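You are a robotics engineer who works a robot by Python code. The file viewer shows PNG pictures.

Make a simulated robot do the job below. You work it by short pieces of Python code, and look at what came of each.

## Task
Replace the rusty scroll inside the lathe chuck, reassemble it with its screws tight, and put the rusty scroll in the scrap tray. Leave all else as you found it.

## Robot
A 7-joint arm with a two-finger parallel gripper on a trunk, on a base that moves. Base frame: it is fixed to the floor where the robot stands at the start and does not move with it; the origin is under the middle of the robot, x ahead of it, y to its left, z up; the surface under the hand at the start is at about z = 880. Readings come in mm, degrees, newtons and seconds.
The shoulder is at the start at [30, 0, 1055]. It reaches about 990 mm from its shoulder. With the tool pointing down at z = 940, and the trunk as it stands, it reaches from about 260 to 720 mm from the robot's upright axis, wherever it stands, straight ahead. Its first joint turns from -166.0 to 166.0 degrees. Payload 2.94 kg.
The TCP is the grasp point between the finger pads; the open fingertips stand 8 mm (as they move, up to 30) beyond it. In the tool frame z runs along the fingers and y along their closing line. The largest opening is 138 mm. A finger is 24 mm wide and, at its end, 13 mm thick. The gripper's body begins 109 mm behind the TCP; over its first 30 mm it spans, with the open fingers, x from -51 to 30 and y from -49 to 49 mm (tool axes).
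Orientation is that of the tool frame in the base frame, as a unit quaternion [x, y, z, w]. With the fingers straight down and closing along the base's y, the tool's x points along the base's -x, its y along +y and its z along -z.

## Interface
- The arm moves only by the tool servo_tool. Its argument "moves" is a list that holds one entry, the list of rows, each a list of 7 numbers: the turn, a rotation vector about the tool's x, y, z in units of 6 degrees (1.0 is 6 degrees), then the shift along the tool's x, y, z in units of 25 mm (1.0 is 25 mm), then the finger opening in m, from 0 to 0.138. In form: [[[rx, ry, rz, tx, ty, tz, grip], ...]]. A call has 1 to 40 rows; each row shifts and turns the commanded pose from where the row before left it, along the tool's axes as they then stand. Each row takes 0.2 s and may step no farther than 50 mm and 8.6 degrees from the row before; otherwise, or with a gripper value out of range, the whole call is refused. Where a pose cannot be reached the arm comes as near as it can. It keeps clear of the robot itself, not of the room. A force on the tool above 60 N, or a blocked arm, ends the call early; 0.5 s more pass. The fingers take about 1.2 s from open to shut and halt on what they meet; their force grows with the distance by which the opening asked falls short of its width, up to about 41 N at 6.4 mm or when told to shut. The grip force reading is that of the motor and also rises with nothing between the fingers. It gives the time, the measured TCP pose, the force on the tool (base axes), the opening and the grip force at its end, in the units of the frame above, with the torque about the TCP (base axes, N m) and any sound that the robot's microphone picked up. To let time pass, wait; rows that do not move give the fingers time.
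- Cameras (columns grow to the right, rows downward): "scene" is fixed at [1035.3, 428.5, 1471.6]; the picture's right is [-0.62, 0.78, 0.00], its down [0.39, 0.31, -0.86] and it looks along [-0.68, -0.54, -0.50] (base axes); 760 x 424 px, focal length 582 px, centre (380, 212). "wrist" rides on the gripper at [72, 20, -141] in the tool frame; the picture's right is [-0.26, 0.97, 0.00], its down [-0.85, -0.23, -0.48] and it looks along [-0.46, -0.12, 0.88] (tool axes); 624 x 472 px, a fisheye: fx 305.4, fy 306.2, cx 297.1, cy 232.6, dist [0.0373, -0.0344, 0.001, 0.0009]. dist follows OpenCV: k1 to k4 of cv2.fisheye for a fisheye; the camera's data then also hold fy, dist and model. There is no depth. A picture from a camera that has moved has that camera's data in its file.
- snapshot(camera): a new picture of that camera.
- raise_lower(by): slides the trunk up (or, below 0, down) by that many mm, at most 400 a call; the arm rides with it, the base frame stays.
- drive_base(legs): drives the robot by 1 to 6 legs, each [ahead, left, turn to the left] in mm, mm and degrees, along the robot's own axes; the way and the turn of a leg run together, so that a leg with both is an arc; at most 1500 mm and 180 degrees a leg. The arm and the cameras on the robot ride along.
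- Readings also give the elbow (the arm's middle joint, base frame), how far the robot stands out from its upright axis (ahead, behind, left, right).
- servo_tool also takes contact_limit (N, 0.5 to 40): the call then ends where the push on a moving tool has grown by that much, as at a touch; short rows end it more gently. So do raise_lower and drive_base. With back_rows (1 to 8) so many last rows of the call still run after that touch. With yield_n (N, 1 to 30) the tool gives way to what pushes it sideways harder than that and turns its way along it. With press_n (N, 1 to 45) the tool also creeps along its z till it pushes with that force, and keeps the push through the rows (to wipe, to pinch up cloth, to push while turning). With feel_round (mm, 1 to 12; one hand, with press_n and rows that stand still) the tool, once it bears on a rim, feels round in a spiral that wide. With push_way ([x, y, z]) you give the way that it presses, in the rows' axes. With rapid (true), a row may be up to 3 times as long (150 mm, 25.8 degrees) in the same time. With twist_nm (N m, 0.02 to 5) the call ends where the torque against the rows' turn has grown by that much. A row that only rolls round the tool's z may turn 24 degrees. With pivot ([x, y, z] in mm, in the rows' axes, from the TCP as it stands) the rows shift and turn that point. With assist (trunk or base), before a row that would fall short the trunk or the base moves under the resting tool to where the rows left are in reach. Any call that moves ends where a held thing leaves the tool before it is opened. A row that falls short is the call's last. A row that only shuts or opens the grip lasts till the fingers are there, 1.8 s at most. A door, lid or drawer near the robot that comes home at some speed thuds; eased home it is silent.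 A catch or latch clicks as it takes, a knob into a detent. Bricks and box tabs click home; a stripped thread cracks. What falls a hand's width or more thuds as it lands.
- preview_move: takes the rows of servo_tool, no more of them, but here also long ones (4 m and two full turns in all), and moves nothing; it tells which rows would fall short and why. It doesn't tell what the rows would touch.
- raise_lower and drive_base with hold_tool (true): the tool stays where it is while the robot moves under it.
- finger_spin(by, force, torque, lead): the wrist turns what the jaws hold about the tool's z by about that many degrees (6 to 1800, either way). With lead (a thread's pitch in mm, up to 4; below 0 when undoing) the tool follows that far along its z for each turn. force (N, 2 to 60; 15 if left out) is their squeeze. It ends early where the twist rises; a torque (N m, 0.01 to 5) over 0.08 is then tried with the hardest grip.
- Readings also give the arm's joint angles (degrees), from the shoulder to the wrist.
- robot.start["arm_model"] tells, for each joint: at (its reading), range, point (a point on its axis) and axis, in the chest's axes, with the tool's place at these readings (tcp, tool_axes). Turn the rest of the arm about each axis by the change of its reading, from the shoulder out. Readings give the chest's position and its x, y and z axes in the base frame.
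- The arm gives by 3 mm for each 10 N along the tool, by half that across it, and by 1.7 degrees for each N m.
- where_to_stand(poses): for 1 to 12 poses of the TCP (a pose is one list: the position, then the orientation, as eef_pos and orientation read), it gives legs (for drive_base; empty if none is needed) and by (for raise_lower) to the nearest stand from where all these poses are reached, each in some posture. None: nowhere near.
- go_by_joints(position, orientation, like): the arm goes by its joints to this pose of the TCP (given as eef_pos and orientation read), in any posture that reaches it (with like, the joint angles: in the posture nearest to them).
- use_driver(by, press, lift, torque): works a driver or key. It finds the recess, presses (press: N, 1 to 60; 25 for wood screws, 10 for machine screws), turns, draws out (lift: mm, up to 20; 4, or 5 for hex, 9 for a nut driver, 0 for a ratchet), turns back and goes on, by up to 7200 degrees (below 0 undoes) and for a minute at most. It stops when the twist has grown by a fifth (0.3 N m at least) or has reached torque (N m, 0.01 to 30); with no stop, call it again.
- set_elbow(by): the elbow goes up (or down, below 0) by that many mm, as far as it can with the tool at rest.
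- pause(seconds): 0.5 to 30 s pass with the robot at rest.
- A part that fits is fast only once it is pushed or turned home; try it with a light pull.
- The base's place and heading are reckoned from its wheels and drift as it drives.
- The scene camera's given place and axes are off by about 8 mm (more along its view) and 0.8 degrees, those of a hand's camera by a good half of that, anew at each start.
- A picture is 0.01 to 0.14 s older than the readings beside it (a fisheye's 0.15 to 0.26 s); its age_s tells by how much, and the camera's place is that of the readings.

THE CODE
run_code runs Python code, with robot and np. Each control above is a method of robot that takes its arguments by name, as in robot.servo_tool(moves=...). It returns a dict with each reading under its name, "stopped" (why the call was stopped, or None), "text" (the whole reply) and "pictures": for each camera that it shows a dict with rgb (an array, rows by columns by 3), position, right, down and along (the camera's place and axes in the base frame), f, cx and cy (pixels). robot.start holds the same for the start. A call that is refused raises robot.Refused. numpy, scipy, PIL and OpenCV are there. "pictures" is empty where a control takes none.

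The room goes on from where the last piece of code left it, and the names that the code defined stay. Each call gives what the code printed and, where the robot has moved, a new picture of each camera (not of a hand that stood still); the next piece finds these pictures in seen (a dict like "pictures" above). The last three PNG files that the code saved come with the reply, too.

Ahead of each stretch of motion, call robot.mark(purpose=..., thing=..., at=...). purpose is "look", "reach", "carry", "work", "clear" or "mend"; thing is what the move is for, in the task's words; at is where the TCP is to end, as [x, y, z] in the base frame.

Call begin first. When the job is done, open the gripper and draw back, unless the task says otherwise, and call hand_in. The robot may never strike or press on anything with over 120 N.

Request:
begin()

```text
The code runs in /workdir/runs/start0.
time: 0.0
eef_pos: [361.8, 235.7, 1114.2]
orientation: [0.0, 1.0, -0.001, 0.0]
contact_force: [0.0, 0.5, -0.7]
ft_torque: [-0.02, 0.0, -0.04]
width: 138.2
grip_force: 0.2
joint angles: [-43.9, 3.7, -9.0, 96.2, 0.6, 80.2, 34.8]
elbow: [74.4, 36.6, 1412.5]
trunk travel left (down, up): [-275.0, 179.0]
robot x, y, heading: [-0.1, -1.5, 0.1]
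stands out: [413.0, 283.0, 329.0, 283.0]
chest position: [-0.0, -0.7, 1054.8]
chest axes: [[1.0, 0.0, 0.0], [0.0, 1.0, 0.0], [0.0, 0.0, 1.0]]
at 0 s; pictures: scene, wrist
```

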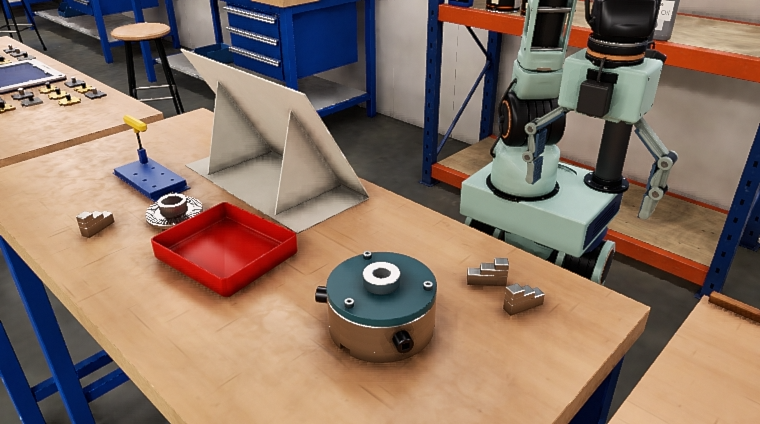

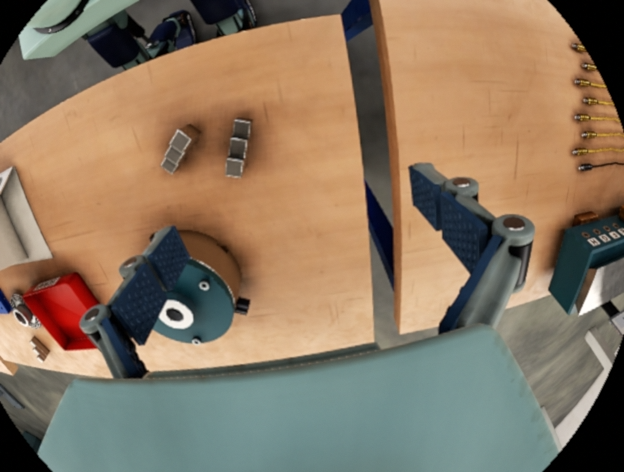

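```python
from PIL import Image
import cv2, json
print(robot.start.keys())
print(robot.start['arm_model'])
for k,v in robot.start['pictures'].items():
    print(k,{a:(b if a!='rgb' else b.shape) for a,b in v.items()})
def crop(img,box,s,name):
    im=Image.fromarray(img).crop(box); im=im.resize((im.width*s,im.height*s),Image.LANCZOS); im.save(name)
sc=robot.start['pictures']['scene']['rgb']
crop(sc,(290,220,570,380),5,'a.png')
crop(sc,(60,100,310,305),5,'b.png')
crop(robot.start['pictures']['wrist']['rgb'],(0,100,300,380),4,'c.png')
```

```text
dict_keys(['stopped', 'text', 'time', 'eef_pos', 'orientation', 'contact_force', 'ft_torque', 'width', 'grip_force', 'joint angles', 'elbow', 'trunk travel left (down, up)', 'robot x, y, heading', 'stands out', 'chest position', 'chest axes', 'pictures', 'arm_model'])
{'at': [-43.88, 3.68, -9.0, 96.21, 0.59, 80.16, 34.8], 'range': [[-164.0, 164.0], [-84.0, 118.0], [-147.0, 147.0], [2.0, 147.0], [-164.0, 164.0], [-115.0, 115.0], [-172.0, 172.0]], 'point': [[30.0, 0.0, -140.0], [30.0, 0.0, 0.0], [35.0, 4.8, 107.8], [74.7, 35.5, 357.1], [169.9, 102.1, 371.6], [362.4, 235.9, 331.0], [362.4, 236.0, 261.0]], 'axis': [[0.0, 0.0, -1.0], [-0.6931, 0.7208, 0.0], [0.0462, 0.0444, 0.9979], [-0.5721, 0.8201, -0.01], [0.8091, 0.5623, -0.1709], [-0.5707, 0.8212, 0.0002], [-0.0001, 0.0001, -1.0]], 'slides': [False, False, False, False, False, False, False], 'tcp': [362.4, 236.0, 59.0], 'tool_axes': [[-1.0, 0.0, 0.0001], [0.0, 1.0, 0.0001], [-0.0001, 0.0001, -1.0]]}
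scene {'position': array([1035.3,  428.5, 1471.6]), 'right': array([-0.6232,  0.782 ,  0.    ]), 'down': array([ 0.3942,  0.3142, -0.8636]), 'along': array([-0.6754, -0.5383, -0.5041]), 'f': 582.5, 'cx': 380.0, 'cy': 212.0, 'age_s': 0.041, 'rgb': (424, 760, 3)}
wrist {'position': array([ 291.3,  254.7, 1255.1]), 'right': array([ 2.625e-01,  9.650e-01, -2.000e-04]), 'down': array([ 0.849 , -0.2309,  0.4753]), 'along': array([ 0.4586, -0.125 , -0.8799]), 'f': 305.4, 'cx': 297.1, 'cy': 232.6, 'fy': 306.2, 'dist': array([ 0.0373, -0.0344,  0.001 ,  0.0009]), 'model': 'fisheye', 'age_s': 0.191, 'rgb': (472, 624, 3)}
at 0 s; pictures: a.png, b.png, c.png
```

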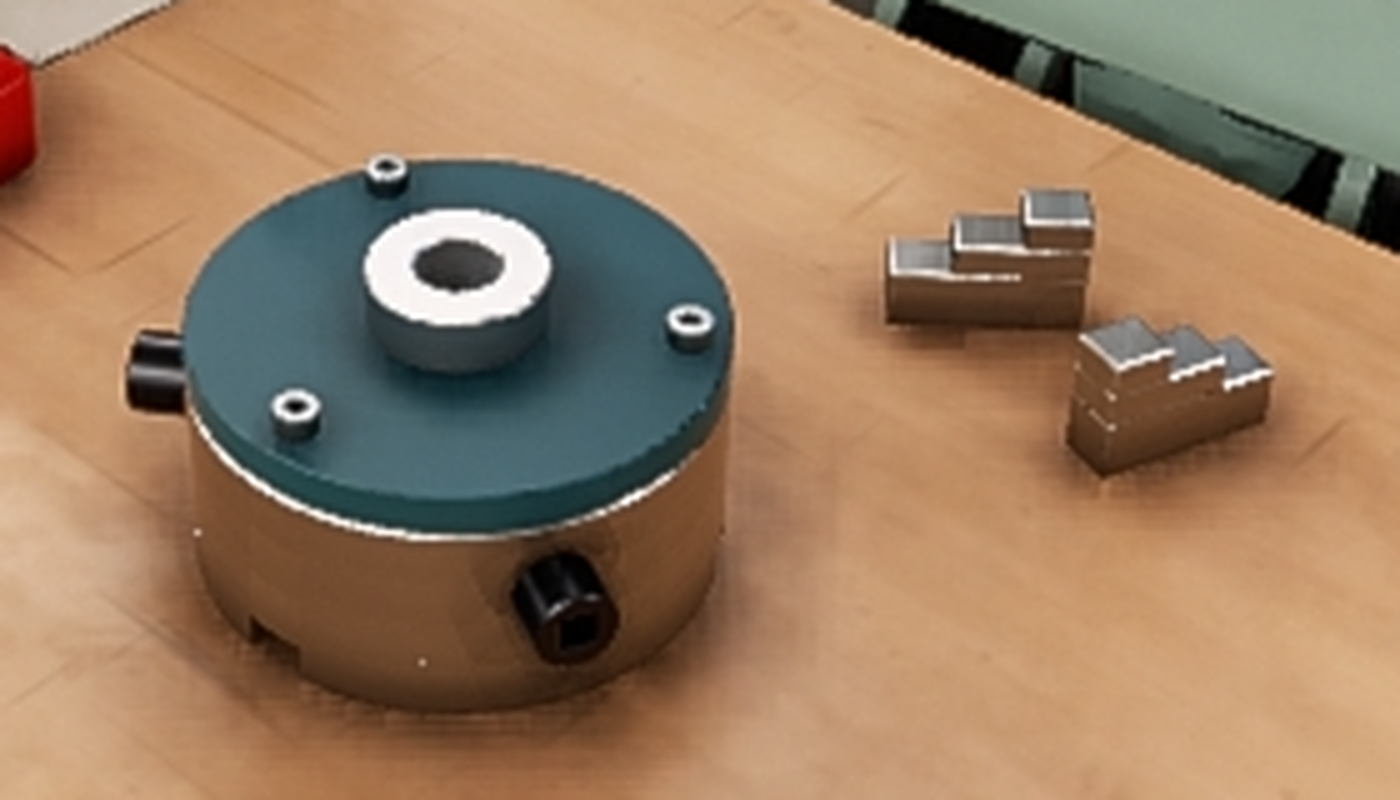

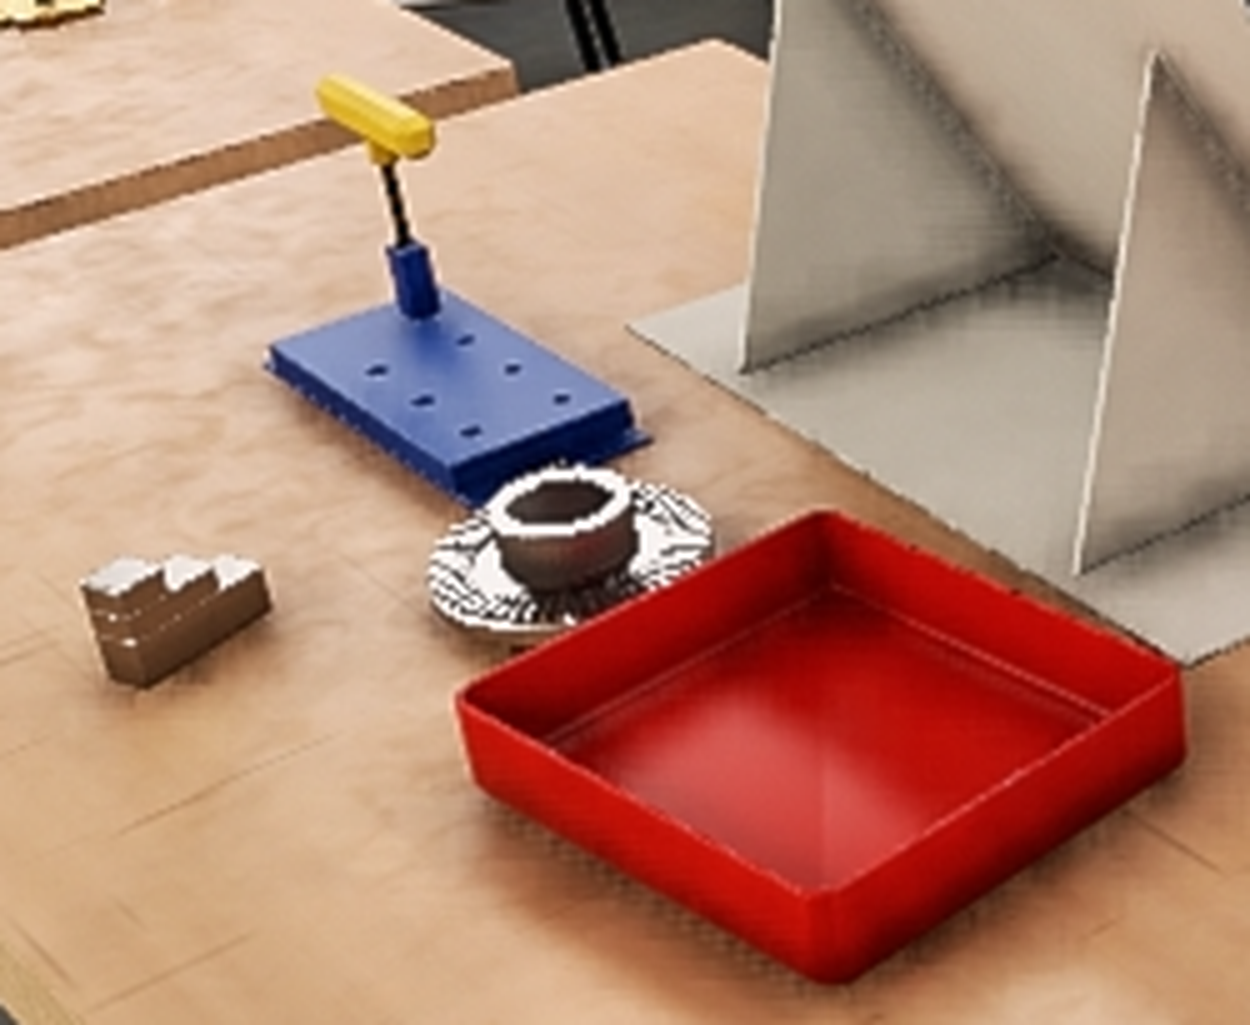

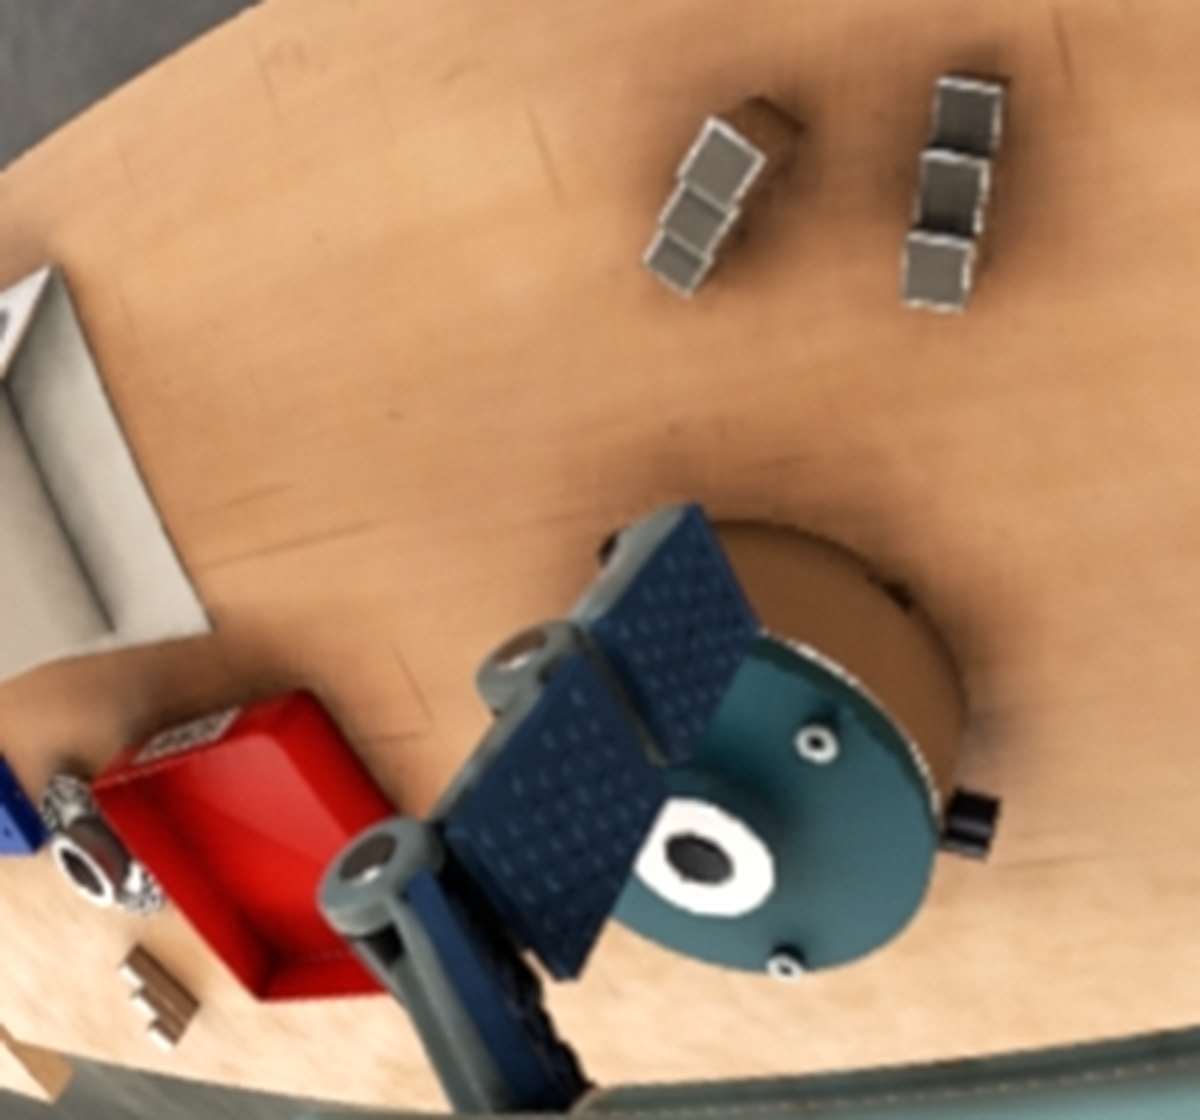

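```python
from scipy.spatial.transform import Rotation as Rot
np.set_printoptions(precision=2,suppress=True,linewidth=160)
def ray(c,u,v):
    if c.get('model')=='fisheye':
        K=np.array([[c['f'],0,c['cx']],[0,c['fy'],c['cy']],[0,0,1.]])
        x=(u-c['cx'])/c['f']; y=(v-c['cy'])/c['fy']; td=np.hypot(x,y); th=td; k=c['dist']
        for i in range(20):
            f=th*(1+k[0]*th**2+k[1]*th**4+k[2]*th**6+k[3]*th**8)-td
            df=1+3*k[0]*th**2+5*k[1]*th**4+7*k[2]*th**6+9*k[3]*th**8
            th-=f/df
        s=np.sin(th)/max(td,1e-9); d=np.array([x*s,y*s,np.cos(th)])
    else:
        d=np.array([(u-c['cx'])/c['f'],(v-c['cy'])/c['f'],1.])
    w=d[0]*np.array(c['right'])+d[1]*np.array(c['down'])+d[2]*np.array(c['along'])
    return np.array(c['position'],float),w/np.linalg.norm(w)
def proj(c,P):
    P=np.atleast_2d(P)-np.array(c['position'])
    x=P@c['right'];y=P@c['down'];z=P@c['along']
    if c.get('model')=='fisheye':
        r=np.hypot(x,y); th=np.arctan2(r,z);k=c['dist']
        td=th*(1+k[0]*th**2+k[1]*th**4+k[2]*th**6+k[3]*th**8)
        return np.stack([c['cx']+c['f']*td*x/np.maximum(r,1e-9),c['cy']+c['fy']*td*y/np.maximum(r,1e-9)],1)
    return np.stack([c['cx']+c['f']*x/z,c['cy']+c['f']*y/z],1)
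def onz(c,u,v,z):
    o,d=ray(c,u,v); return o+d*(z-o[2])/d[2]
def tri(obs):
    A=np.zeros((3,3));b=np.zeros(3);R=[]
    for c,u,v in obs:
        o,d=ray(c,u,v);M=np.eye(3)-np.outer(d,d);A+=M;b+=M@o;R.append((o,M))
    p=np.linalg.solve(A,b);return p,[round(float(np.linalg.norm(M@(p-o))),2) for o,M in R]
S0=robot.start['pictures']['scene'];W0=robot.start['pictures']['wrist']
A=lambda x,y:(290+x/5-.5,220+y/5-.5)
B=lambda x,y:(60+x/5-.5,100+y/5-.5)
C=lambda x,y:(x/4-.5,100+y/4-.5)
print('hub',tri([(S0,*A(458,265)),(W0,*C(700,857))]))
print('screw R',tri([(S0,*A(690,321)),(W0,*C(817,743))]))
print('screw F',tri([(S0,*A(296,407)),(W0,*C(785,967))]))
print('pinion',tri([(S0,*A(577,628)),(W0,*C(995,828))]))
print('jaw1',tri([(S0,*A(1057,207)),(W0,*C(722,162))]))
print('jaw2',tri([(S0,*A(1125,342)),(W0,*C(938,272))]))
print('newscroll',tri([(S0,*B(560,498)),(W0,*C(85,872))]))
print('tray corner',tri([(S0,*B(820,512)),(W0,*C(95,783))]))
print('sign corner',tri([(S0,278.5+0,233),(W0,*C(210,630))]))
for n,p in dict(standc1=(265,367),standc2=(652,440),sign1=(627,327),sign2=(1185,665),trayL=(475,780),trayF=(830,985),trayR=(1185,760),jaw3=(140,688)).items(): print(n,onz(S0,*B(*p),880))
for n,p in dict(tc=(650,308),tc2=(213,110),tc3=(368,198),tc4=(180,424),tc5=(0,217),tc6=(570,424)).items(): print(n,onz(S0,*p,880))
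print('keybase',onz(S0,*B(420,312),895))
crop(sc,(170,30,380,240),5,'a.png')
crop(robot.start['pictures']['wrist']['rgb'],(0,140,80,300),8,'c.png')
```

```text
hub (array([512.93,  19.83, 979.06]), [7.27, 7.27])
screw R (array([482.42,  78.37, 970.6 ]), [6.21, 6.21])
screw F (array([578.93,  16.35, 968.45]), [6.97, 6.97])
pinion (array([563.18, 100.96, 927.92]), [6.96, 6.96])
jaw1 (array([314.94, 107.84, 931.43]), [5.96, 5.96])
jaw2 (array([364.02, 157.13, 931.58]), [5.53, 5.53])
newscroll (array([ 518.9 , -493.36,  917.94]), [10.32, 10.32])
tray corner (array([ 463.36, -405.65,  918.1 ]), [10.38, 10.38])
sign corner (array([ 423.4 , -298.4 ,  866.94]), [14.08, 14.08])
standc1 [ 484.09 -789.5   880.  ]
standc2 [ 417.37 -591.77  880.  ]
sign1 [ 356.14 -696.24  880.  ]
sign2 [ 401.97 -279.15  880.  ]
trayL [ 614.22 -422.15  880.  ]
trayF [ 609.57 -229.61  880.  ]
trayR [ 447.2  -232.95  880.  ]
jaw3 [ 657.73 -574.17  880.  ]
tc [212.28 314.98 880.  ]
tc2 [  86.8  -942.07  880.  ]
tc3 [ 212.75 -259.33  880.  ]
tc4 [805.46 -72.05 880.  ]
tc5 [ 728.27 -780.98  880.  ]
tc6 [503.84 306.43 880.  ]
keybase [ 423.21 -755.79  895.  ]
at 0 s; pictures: a.png, c.png
```

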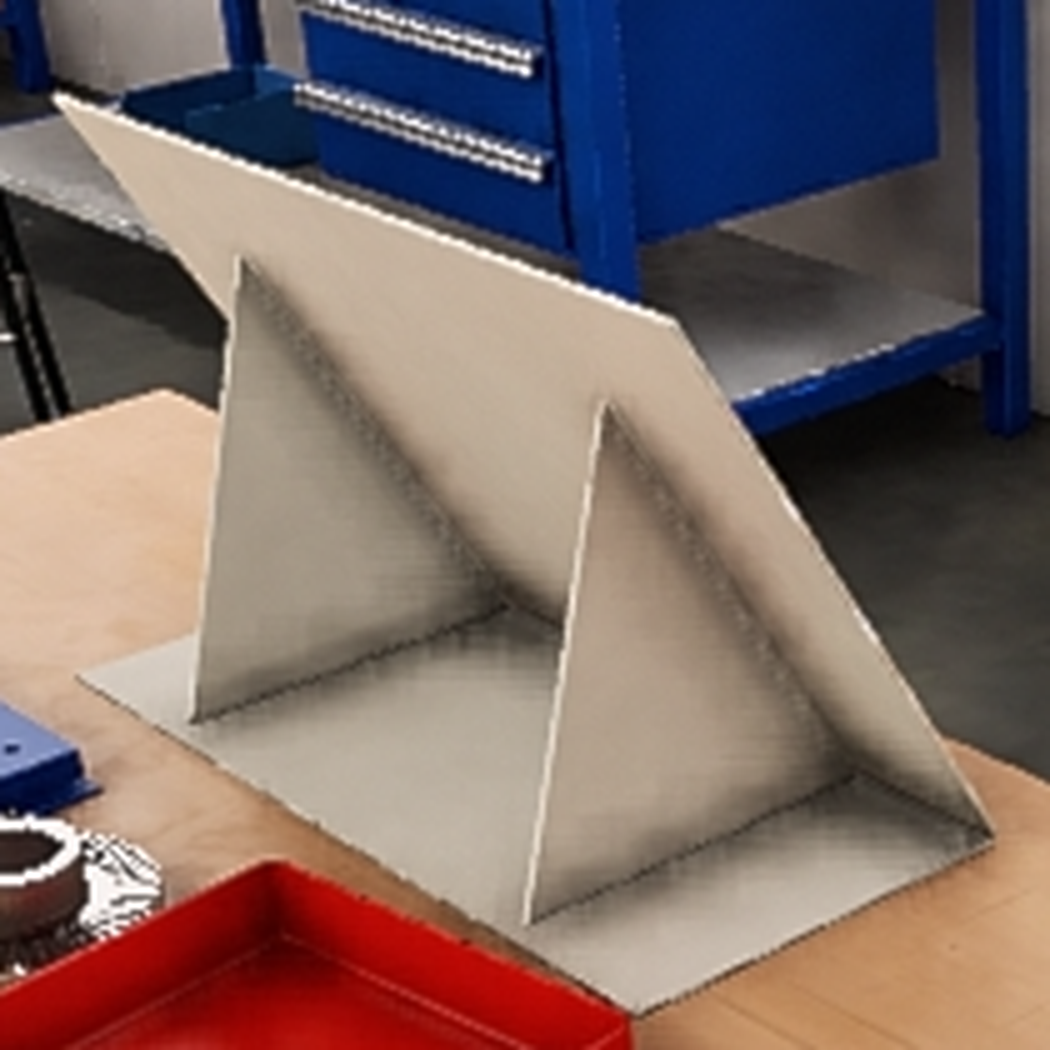

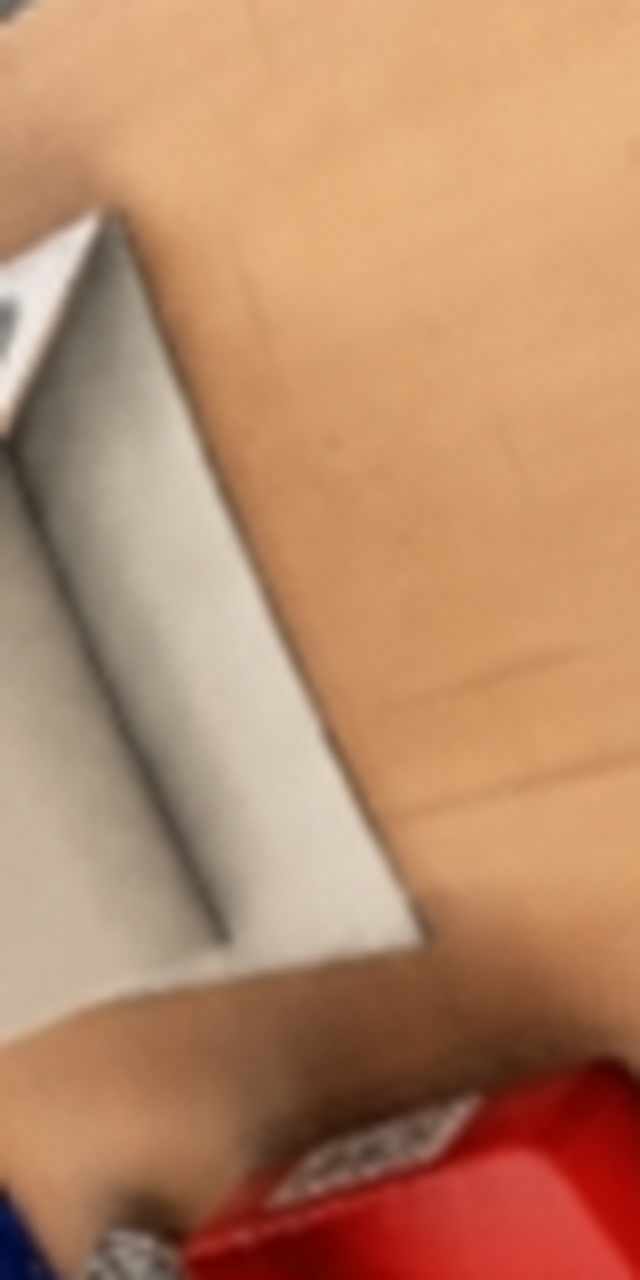

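```python
def ortho(c,z,x0,x1,y0,y1,s,name=None,grid=100):
    # picture: up = +x, left = +y
    xs=np.arange(x1,x0,-1/s); ys=np.arange(y1,y0,-1/s)
    X,Y=np.meshgrid(xs,ys,indexing='ij')
    P=np.stack([X.ravel(),Y.ravel(),np.full(X.size,float(z))],1)
    uv=proj(c,P).astype(np.float32)
    im=cv2.remap(c['rgb'],uv[:,0].reshape(X.shape),uv[:,1].reshape(X.shape),cv2.INTER_CUBIC)
    im=np.ascontiguousarray(im)
    if grid:
        for x in np.arange(np.ceil(x0/grid)*grid,x1,grid):
            r=int(round((x1-x)*s)); cv2.line(im,(0,r),(12,r),(0,255,0),1); cv2.putText(im,str(int(x)),(14,r+4),0,0.4,(0,255,0),1)
            for y in np.arange(np.ceil(y0/grid)*grid,y1,grid):
                q=int(round((y1-y)*s)); cv2.drawMarker(im,(q,r),(0,255,0),cv2.MARKER_CROSS,5,1)
        for y in np.arange(np.ceil(y0/grid)*grid,y1,grid):
            q=int(round((y1-y)*s)); cv2.putText(im,str(int(y)),(q-12,12),0,0.4,(0,255,0),1)
    if name: Image.fromarray(im).save(name)
    return im
ortho(S0,880,-100,900,-1050,450,0.9,'a.png');ortho(W0,880,-100,900,-1050,450,0.9,'b.png')
crop(sc,(440,0,700,300),4,'c.png')
print(proj(S0,[[30,0,z] for z in (700,750,800,850,915,1055)]))
print(proj(S0,[[361.8,235.7-69,1106],[361.8,235.7+69,1106]]))
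print(robot.start['text'])
```

```text
[[510.72 272.75]
 [513.3  254.2 ]
 [516.   234.9 ]
 [518.8  214.81]
 [522.62 187.41]
 [531.61 122.96]]
[[540.54 188.09]
 [646.49 221.36]]
time: 0.0
eef_pos: [361.8, 235.7, 1114.2]
orientation: [0.0, 1.0, -0.001, 0.0]
contact_force: [0.0, 0.5, -0.7]
ft_torque: [-0.02, 0.0, -0.04]
width: 138.2
grip_force: 0.2
joint angles: [-43.9, 3.7, -9.0, 96.2, 0.6, 80.2, 34.8]
elbow: [74.4, 36.6, 1412.5]
trunk travel left (down, up): [-275.0, 179.0]
robot x, y, heading: [-0.1, -1.5, 0.1]
stands out: [413.0, 283.0, 329.0, 283.0]
chest position: [-0.0, -0.7, 1054.8]
chest axes: [[1.0, 0.0, 0.0], [0.0, 1.0, 0.0], [0.0, 0.0, 1.0]]
at 0 s; pictures: a.png, b.png, c.png
```

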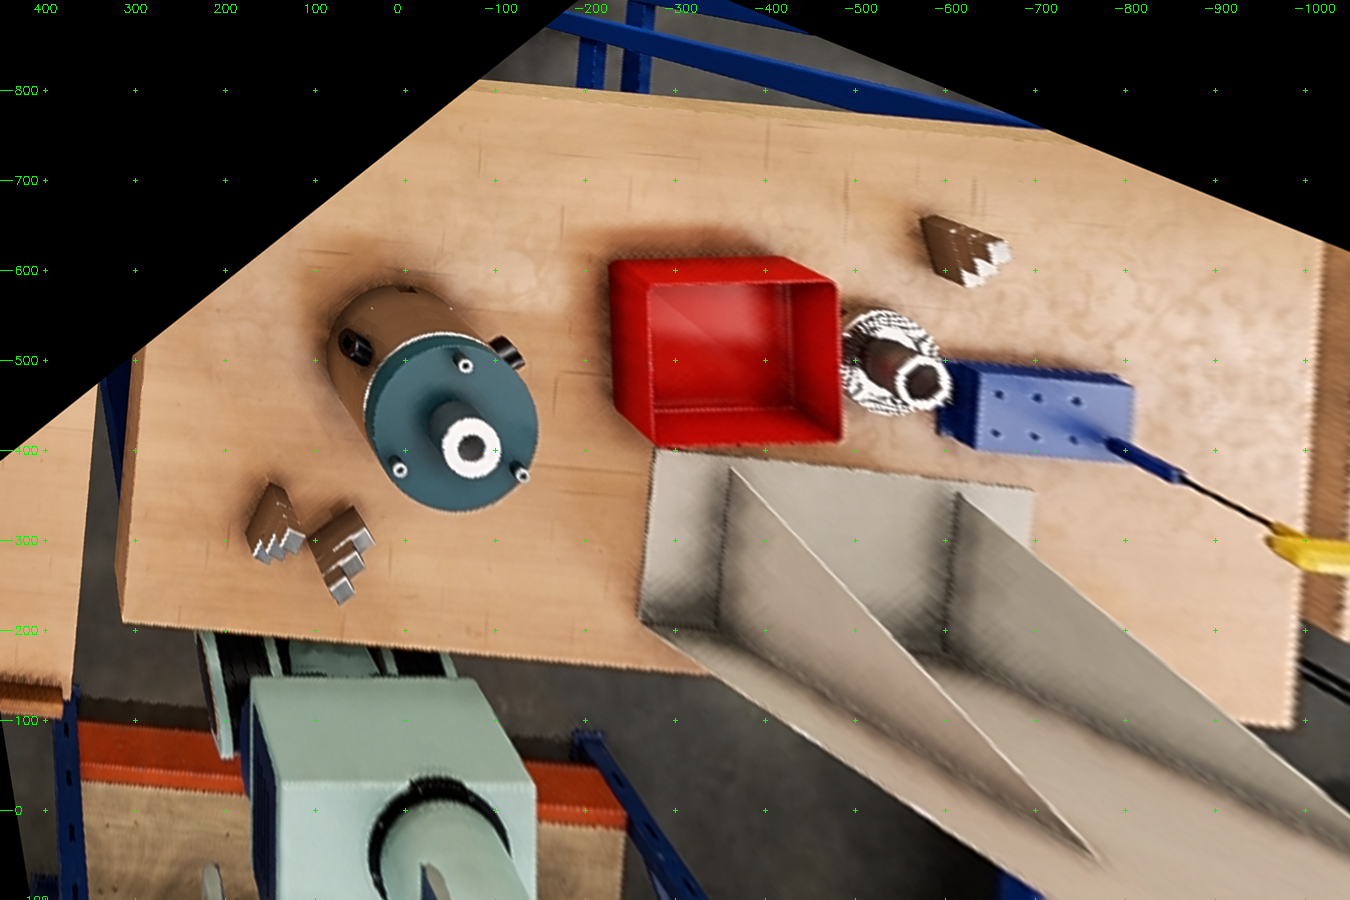

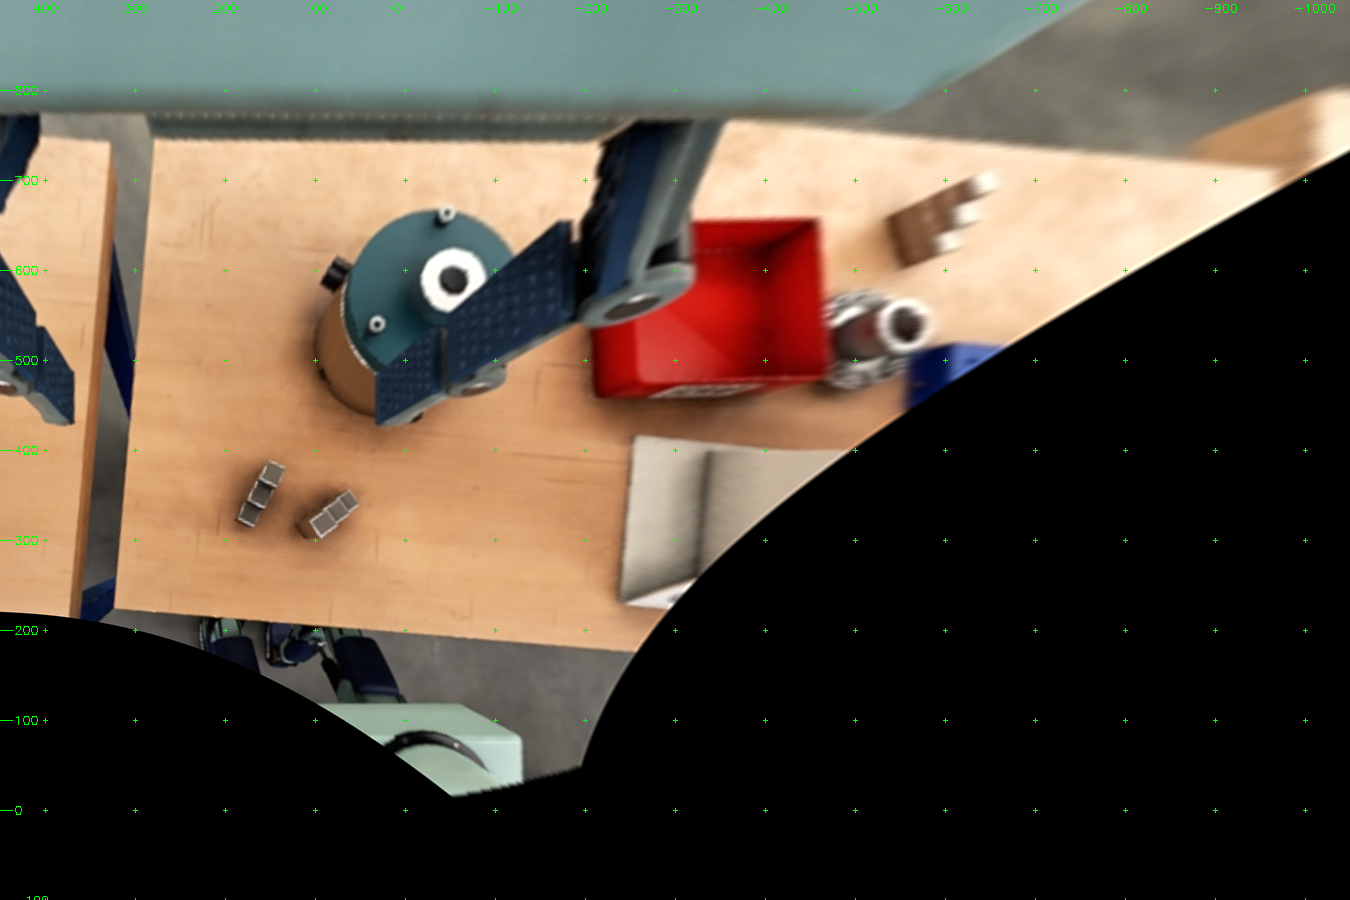

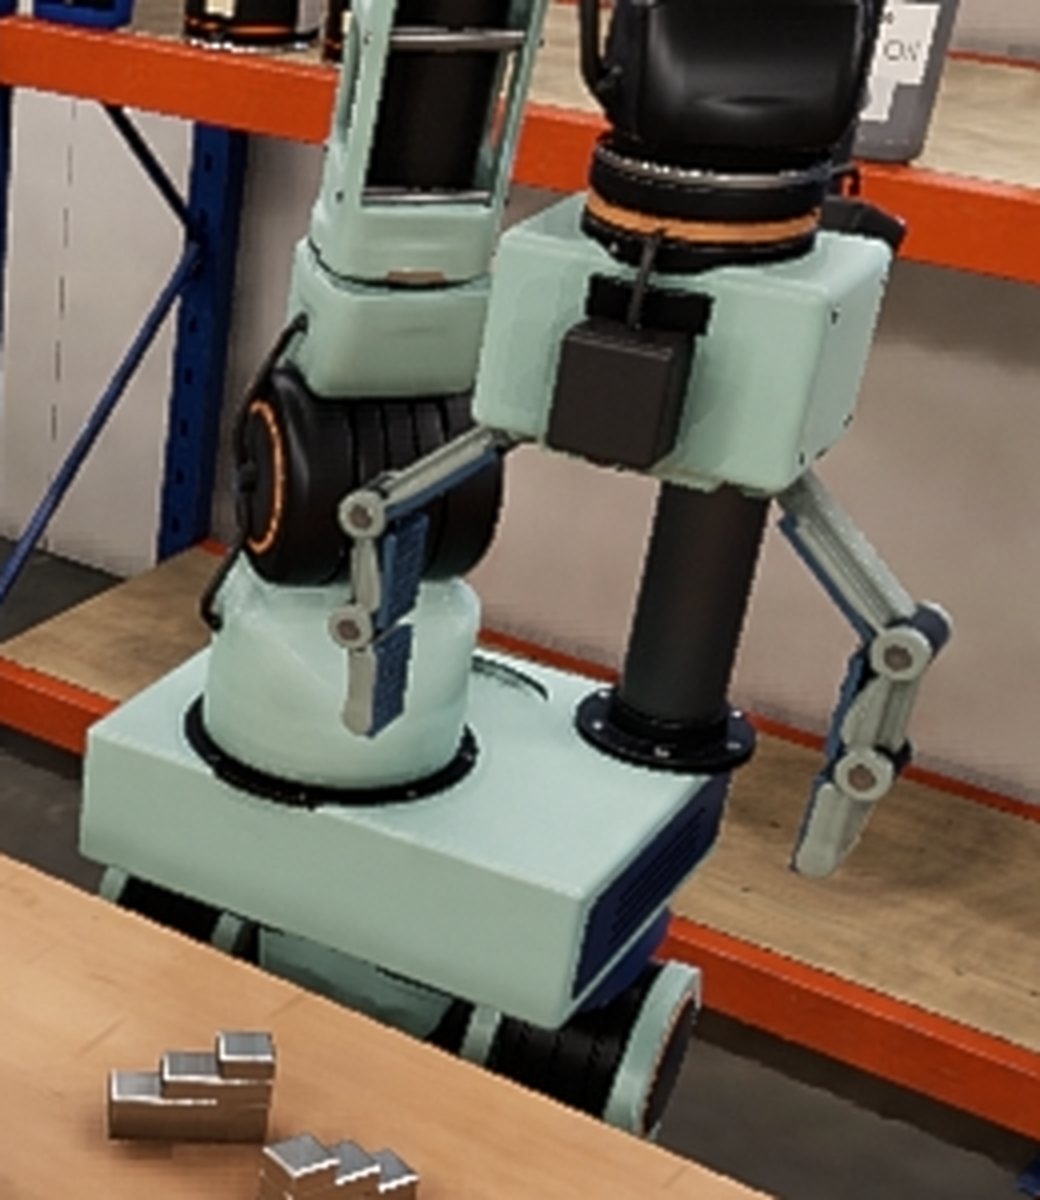

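```python
print('shelf post',onz(S0,428,183,0), onz(S0,700,300,0))
last=robot.start
LOG={}
def rd(r,show=True):
    global last
    last=r
    if show:
        print('t',r['time'],'pos',r['eef_pos'],'yaw/tilt',yt(r),'F',r['contact_force'],'T',r['ft_torque'],'w',r['width'],'g',r['grip_force'],'stopped:',r['stopped'])
    return r
def Rd(yaw):  # fingers down; yaw 0 = start orientation
    return Rot.from_euler('z',yaw,degrees=True)*Rot.from_quat([0,1,0,0])
def yt(r):
    M=Rot.from_quat(r['orientation']).as_matrix()
    return np.array([np.degrees(np.arctan2(-M[1,0],-M[0,0])),np.degrees(M[0,2]),np.degrees(M[1,2])])
def pose(r=None):
    r=r or last
    return np.array(r['eef_pos'],float),Rot.from_quat(r['orientation'])
def torows(p,R,seq):
    rows=[]
    for q,Q,g in seq:
        rows.append(list(np.degrees((R.inv()*Q).as_rotvec())/6)+list(R.inv().apply(q-p)/25)+[float(np.clip(g,0,138))/1000])
        p,R=q,Q
    return [[float(x) for x in r] for r in rows]
robot.mark(purpose='look',thing='service card on the way to the key',at=[340,-25,1264])
r=rd(robot.raise_lower(by=150))
r=rd(robot.drive_base(legs=[[-22,-260,0]]))
print(r['text'])
```

```text
shelf post [-1346.74 -1133.73     0.  ] [-1186.84   286.49     0.  ]
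t 2.4 pos [361.9, 235.8, 1263.5] yaw/tilt [-0.    0.   -0.11] F [0.4, -0.3, 0.2] T [0.0, -0.05, 0.01] w 138.2 g 0.1 stopped: None
t 5.3 pos [338.9, -21.4, 1263.2] yaw/tilt [ 0.11  0.   -0.11] F [0.0, -0.5, 0.1] T [-0.03, 0.03, 0.04] w 138.2 g 0.0 stopped: None
time: 5.3
eef_pos: [338.9, -21.4, 1263.2]
orientation: [-0.001, 1.0, -0.001, 0.0]
contact_force: [0.0, -0.5, 0.1]
ft_torque: [-0.03, 0.03, 0.04]
width: 138.2
grip_force: 0.0
joint angles: [-43.8, 3.7, -8.9, 96.2, 0.6, 80.2, 34.8]
elbow: [55.6, -223.6, 1559.9]
trunk travel left (down, up): [-425.0, 29.0]
robot x, y, heading: [-25.4, -256.7, 0.2]
stands out: [414.0, 283.0, 329.0, 283.0]
chest position: [-22.2, -258.6, 1203.6]
chest axes: [[1.0, 0.0022, -0.0001], [-0.0022, 1.0, -0.0003], [0.0001, 0.0003, 1.0]]
at 5 s; pictures: scene, wrist
```

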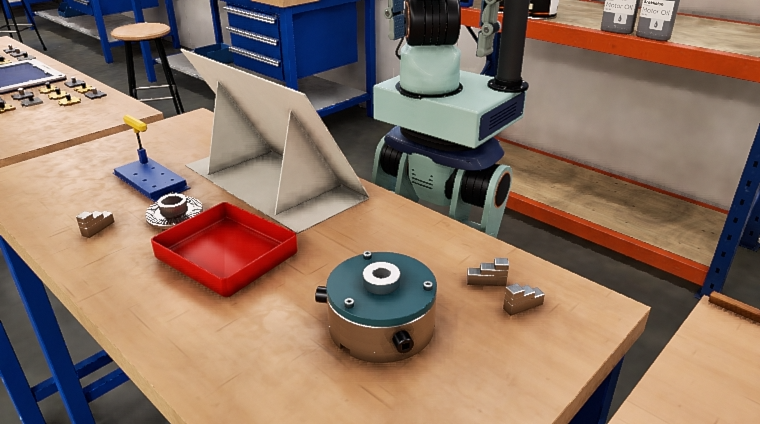

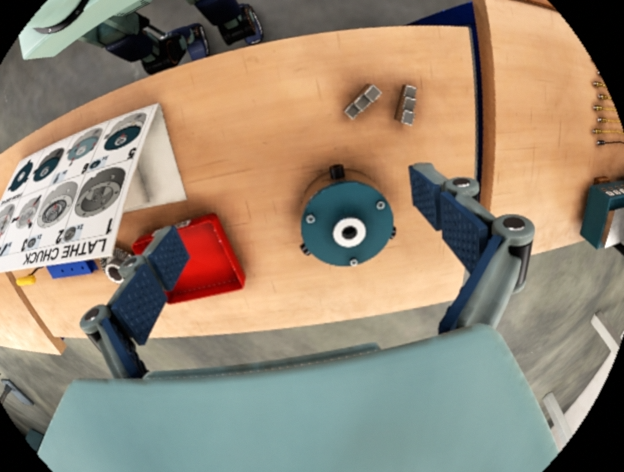

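```python
W1=seen['wrist'];S1=seen['scene']
print({a:b for a,b in W1.items() if a!='rgb'})
crop(W1['rgb'],(0,90,260,320),5,'a.png')
crop(W1['rgb'],(280,70,440,290),6,'b.png')
# camera mount in the tool frame
p,R=pose()
camT=R.inv().apply(W1['position']-p); camR=[R.inv().apply(W1[k]) for k in ('right','down','along')]
print(camT,camR)
def camat(p,R):
    c={k:W1[k] for k in ('f','fy','cx','cy','dist','model')}
    c['position']=np.array(p)+R.apply(camT)
    for k,v in zip(('right','down','along'),camR): c[k]=R.apply(v)
    return c
print(tri([(S0,304.5,94),(W1,113,254)]),onz(W1,158,102,882),onz(W1,186,201,882))
for z in (1080,1100,1120): print(onz(S0,180.5,48.5,z),onz(S0,304.5,94,z))
sg=np.array([[226,-245,882],[190,-663,882],[378,-680,1108],[414,-262,1108]])
for pp,yaw in [((290,-450,1170),10),((330,-470,1170),10),((330,-470,1170),0),((350,-470,1170),-10),((370,-480,1180),10)]:
    print(pp,yaw,proj(camat(pp,Rd(yaw)),sg).round().tolist())
```

```text
{'position': array([ 267.6,   -4.3, 1405. ]), 'right': array([0.26, 0.97, 0.  ]), 'down': array([ 0.85, -0.23,  0.48]), 'along': array([ 0.46, -0.12, -0.88]), 'f': 305.4, 'cx': 297.1, 'cy': 232.6, 'fy': 306.2, 'dist': array([ 0.04, -0.03,  0.  ,  0.  ]), 'model': 'fisheye', 'age_s': 0.191}
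[  71.27   16.96 -141.83] [array([-0.26,  0.97, -0.  ]), array([-0.85, -0.23, -0.48]), array([-0.46, -0.12,  0.88])]
(array([ 377.26, -253.79, 1148.1 ]), [4.13, 4.13]) [ 226.85 -246.15  882.  ] [ 419.65 -266.12  882.  ]
[ 178.46 -909.74 1080.  ] [ 232.87 -408.23 1080.  ]
[ 222.22 -841.39 1100.  ] [ 273.85 -365.5  1100.  ]
[ 265.99 -773.04 1120.  ] [ 314.83 -322.76 1120.  ]
(290, -450, 1170) 10 [[437.0, 83.0], [145.0, 86.0], [86.0, 293.0], [494.0, 293.0]]
(330, -470, 1170) 10 [[449.0, 57.0], [153.0, 57.0], [84.0, 260.0], [520.0, 258.0]]
(330, -470, 1170) 0 [[434.0, 31.0], [144.0, 84.0], [107.0, 290.0], [537.0, 222.0]]
(350, -470, 1170) -10 [[409.0, -5.0], [133.0, 100.0], [121.0, 301.0], [548.0, 163.0]]
(370, -480, 1180) 10 [[450.0, 32.0], [159.0, 30.0], [82.0, 217.0], [531.0, 215.0]]
at 5 s; pictures: a.png, b.png
```

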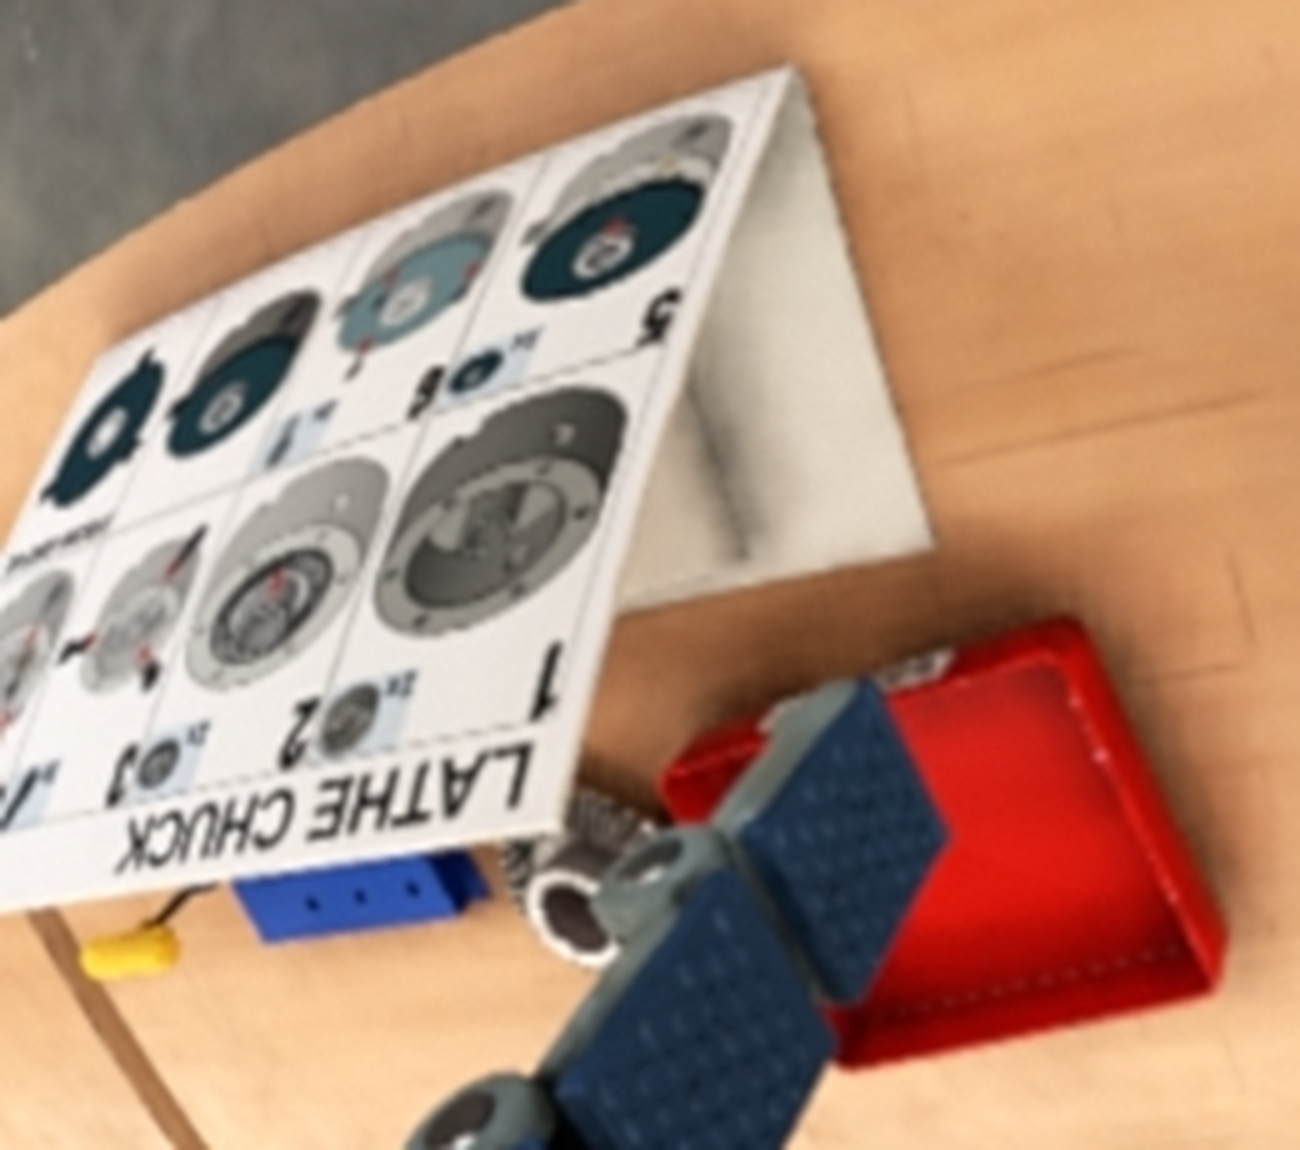

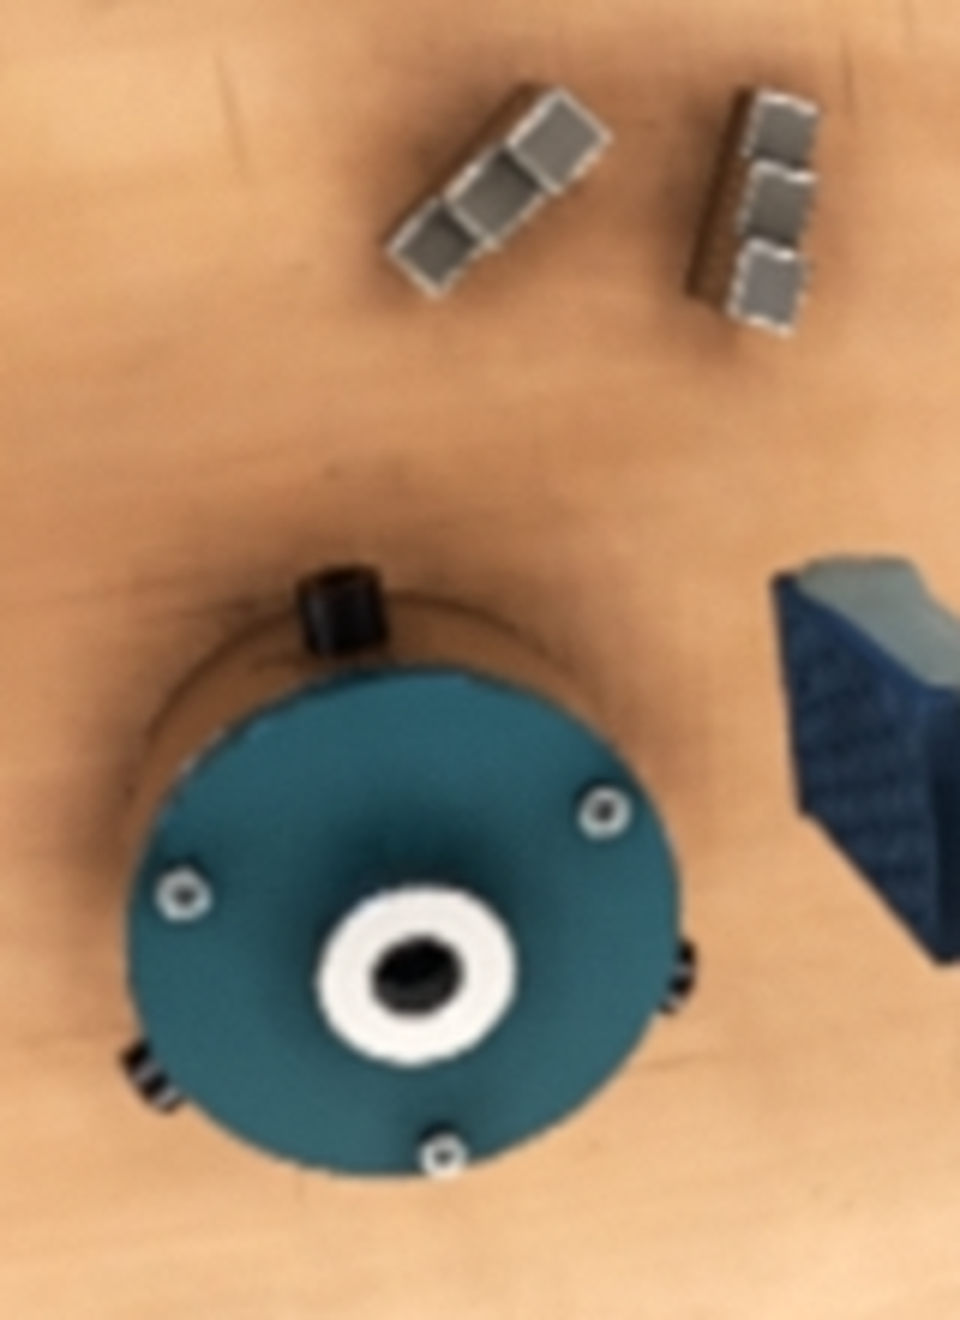

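```python
from scipy.spatial.transform import Slerp
from scipy.interpolate import CubicSpline
def plan(wps,p=None,R=None,g=None,vmax=40,wmax=7.5,blend=25,ease=True):
    """wps: list of (pos,Rot or None,grip or None); corners are rounded; returns pose sequence"""
    if p is None: p,R=CMD[0],CMD[1]
    if g is None: g=CMD[2]
    P=[np.array(p,float)];Rs=[R];G=[g]
    for q,Q,gg in wps:
        P.append(np.array(q,float));Rs.append(Rs[-1] if Q is None else Q);G.append(G[-1] if gg is None else gg)
    L=[max(np.linalg.norm(P[i+1]-P[i])/vmax,np.degrees((Rs[i].inv()*Rs[i+1]).magnitude())/wmax,1e-3) for i in range(len(P)-1)]
    s=np.r_[0,np.cumsum(L)];T=s[-1]
    # trapezoid in time
    if ease:
        n=int(np.ceil(T+1.0)) if T>1 else (2 if T>0.5 else 1)
        v=np.ones(n)
        if n>=3: v[0]=0.5;v[-1]=0.5
    else:
        n=int(np.ceil(T-1e-9));v=np.ones(n)
    t=np.cumsum(v)/v.sum()*T; t[-1]=T
    sl=Slerp(s,Rot.concatenate(Rs));P=np.array(P)
    return [(np.array([np.interp(x,s,P[:,k]) for k in range(3)]),sl(min(x,s[-1])),float(np.interp(x,s,G))) for x in t]
CMD=[*pose(),138.0]
def run(seq,show=True,**kw):
    global CMD
    r=None
    for i in range(0,len(seq),40):
        part=seq[i:i+40]
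        r=robot.servo_tool(moves=[torows(CMD[0],CMD[1],part)],**kw)
        rd(r,show)
        if r['stopped']:
            CMD=[*pose(r),part[-1][2]]; print(r['text']); return r
        CMD=[part[-1][0],part[-1][1],part[-1][2]]
    if show: print('   err',np.array(r['eef_pos'])-CMD[0],'J',r['joint angles'],'elbow',r['elbow'])
    return r
def go(wps,vmax=40,wmax=7.5,hold=0,**kw):
    seq=plan(wps,vmax=vmax,wmax=wmax); seq+=[seq[-1]]*hold
    return run(seq,**kw)
def pv(wps,vmax=40):
    seq=plan(wps,vmax=vmax)
    r=robot.preview_move(moves=[torows(CMD[0],CMD[1],seq[:40])]); print(r['text']); return r
wp=[((350,-470,1205),Rd(10),138)]
pv(wp)
robot.mark(purpose='look',thing='assembly sheet of the lathe chuck',at=[350,-470,1205])
r=go(wp)
W2=robot.snapshot(camera='wrist')['pictures']['wrist']
def sheet(c,name,s=3):
    o=np.array([226,-245,882.]);u=np.array([-36,-418,0.]);u/=np.linalg.norm(u);v=np.array([151,-13,266.]);v/=np.linalg.norm(v)
    a,b=np.meshgrid(np.arange(-30,470,1/s),np.arange(340,-30,-1/s))
    P=o+a.reshape(-1,1)*u+b.reshape(-1,1)*v
    uv=proj(c,P).astype(np.float32)
    Image.fromarray(cv2.remap(c['rgb'],uv[:,0].reshape(a.shape),uv[:,1].reshape(a.shape),cv2.INTER_LANCZOS4)).save(name)
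sheet(W2,'a.png')
```

```text
every row is in reach
t 8.4 pos [349.1, -470.4, 1204.9] yaw/tilt [10.21 -0.01  0.11] F [0.0, 0.3, 0.3] T [-0.03, -0.01, 0.01] w 138.2 g 0.1 stopped: None
   err [-0.9 -0.4 -0.1] J [-8.8, 5.7, -43.4, 105.2, 4.2, 70.8, -46.0] elbow [73.0, -270.6, 1561.5]
at 8 s; pictures: scene, wrist, a.png
```

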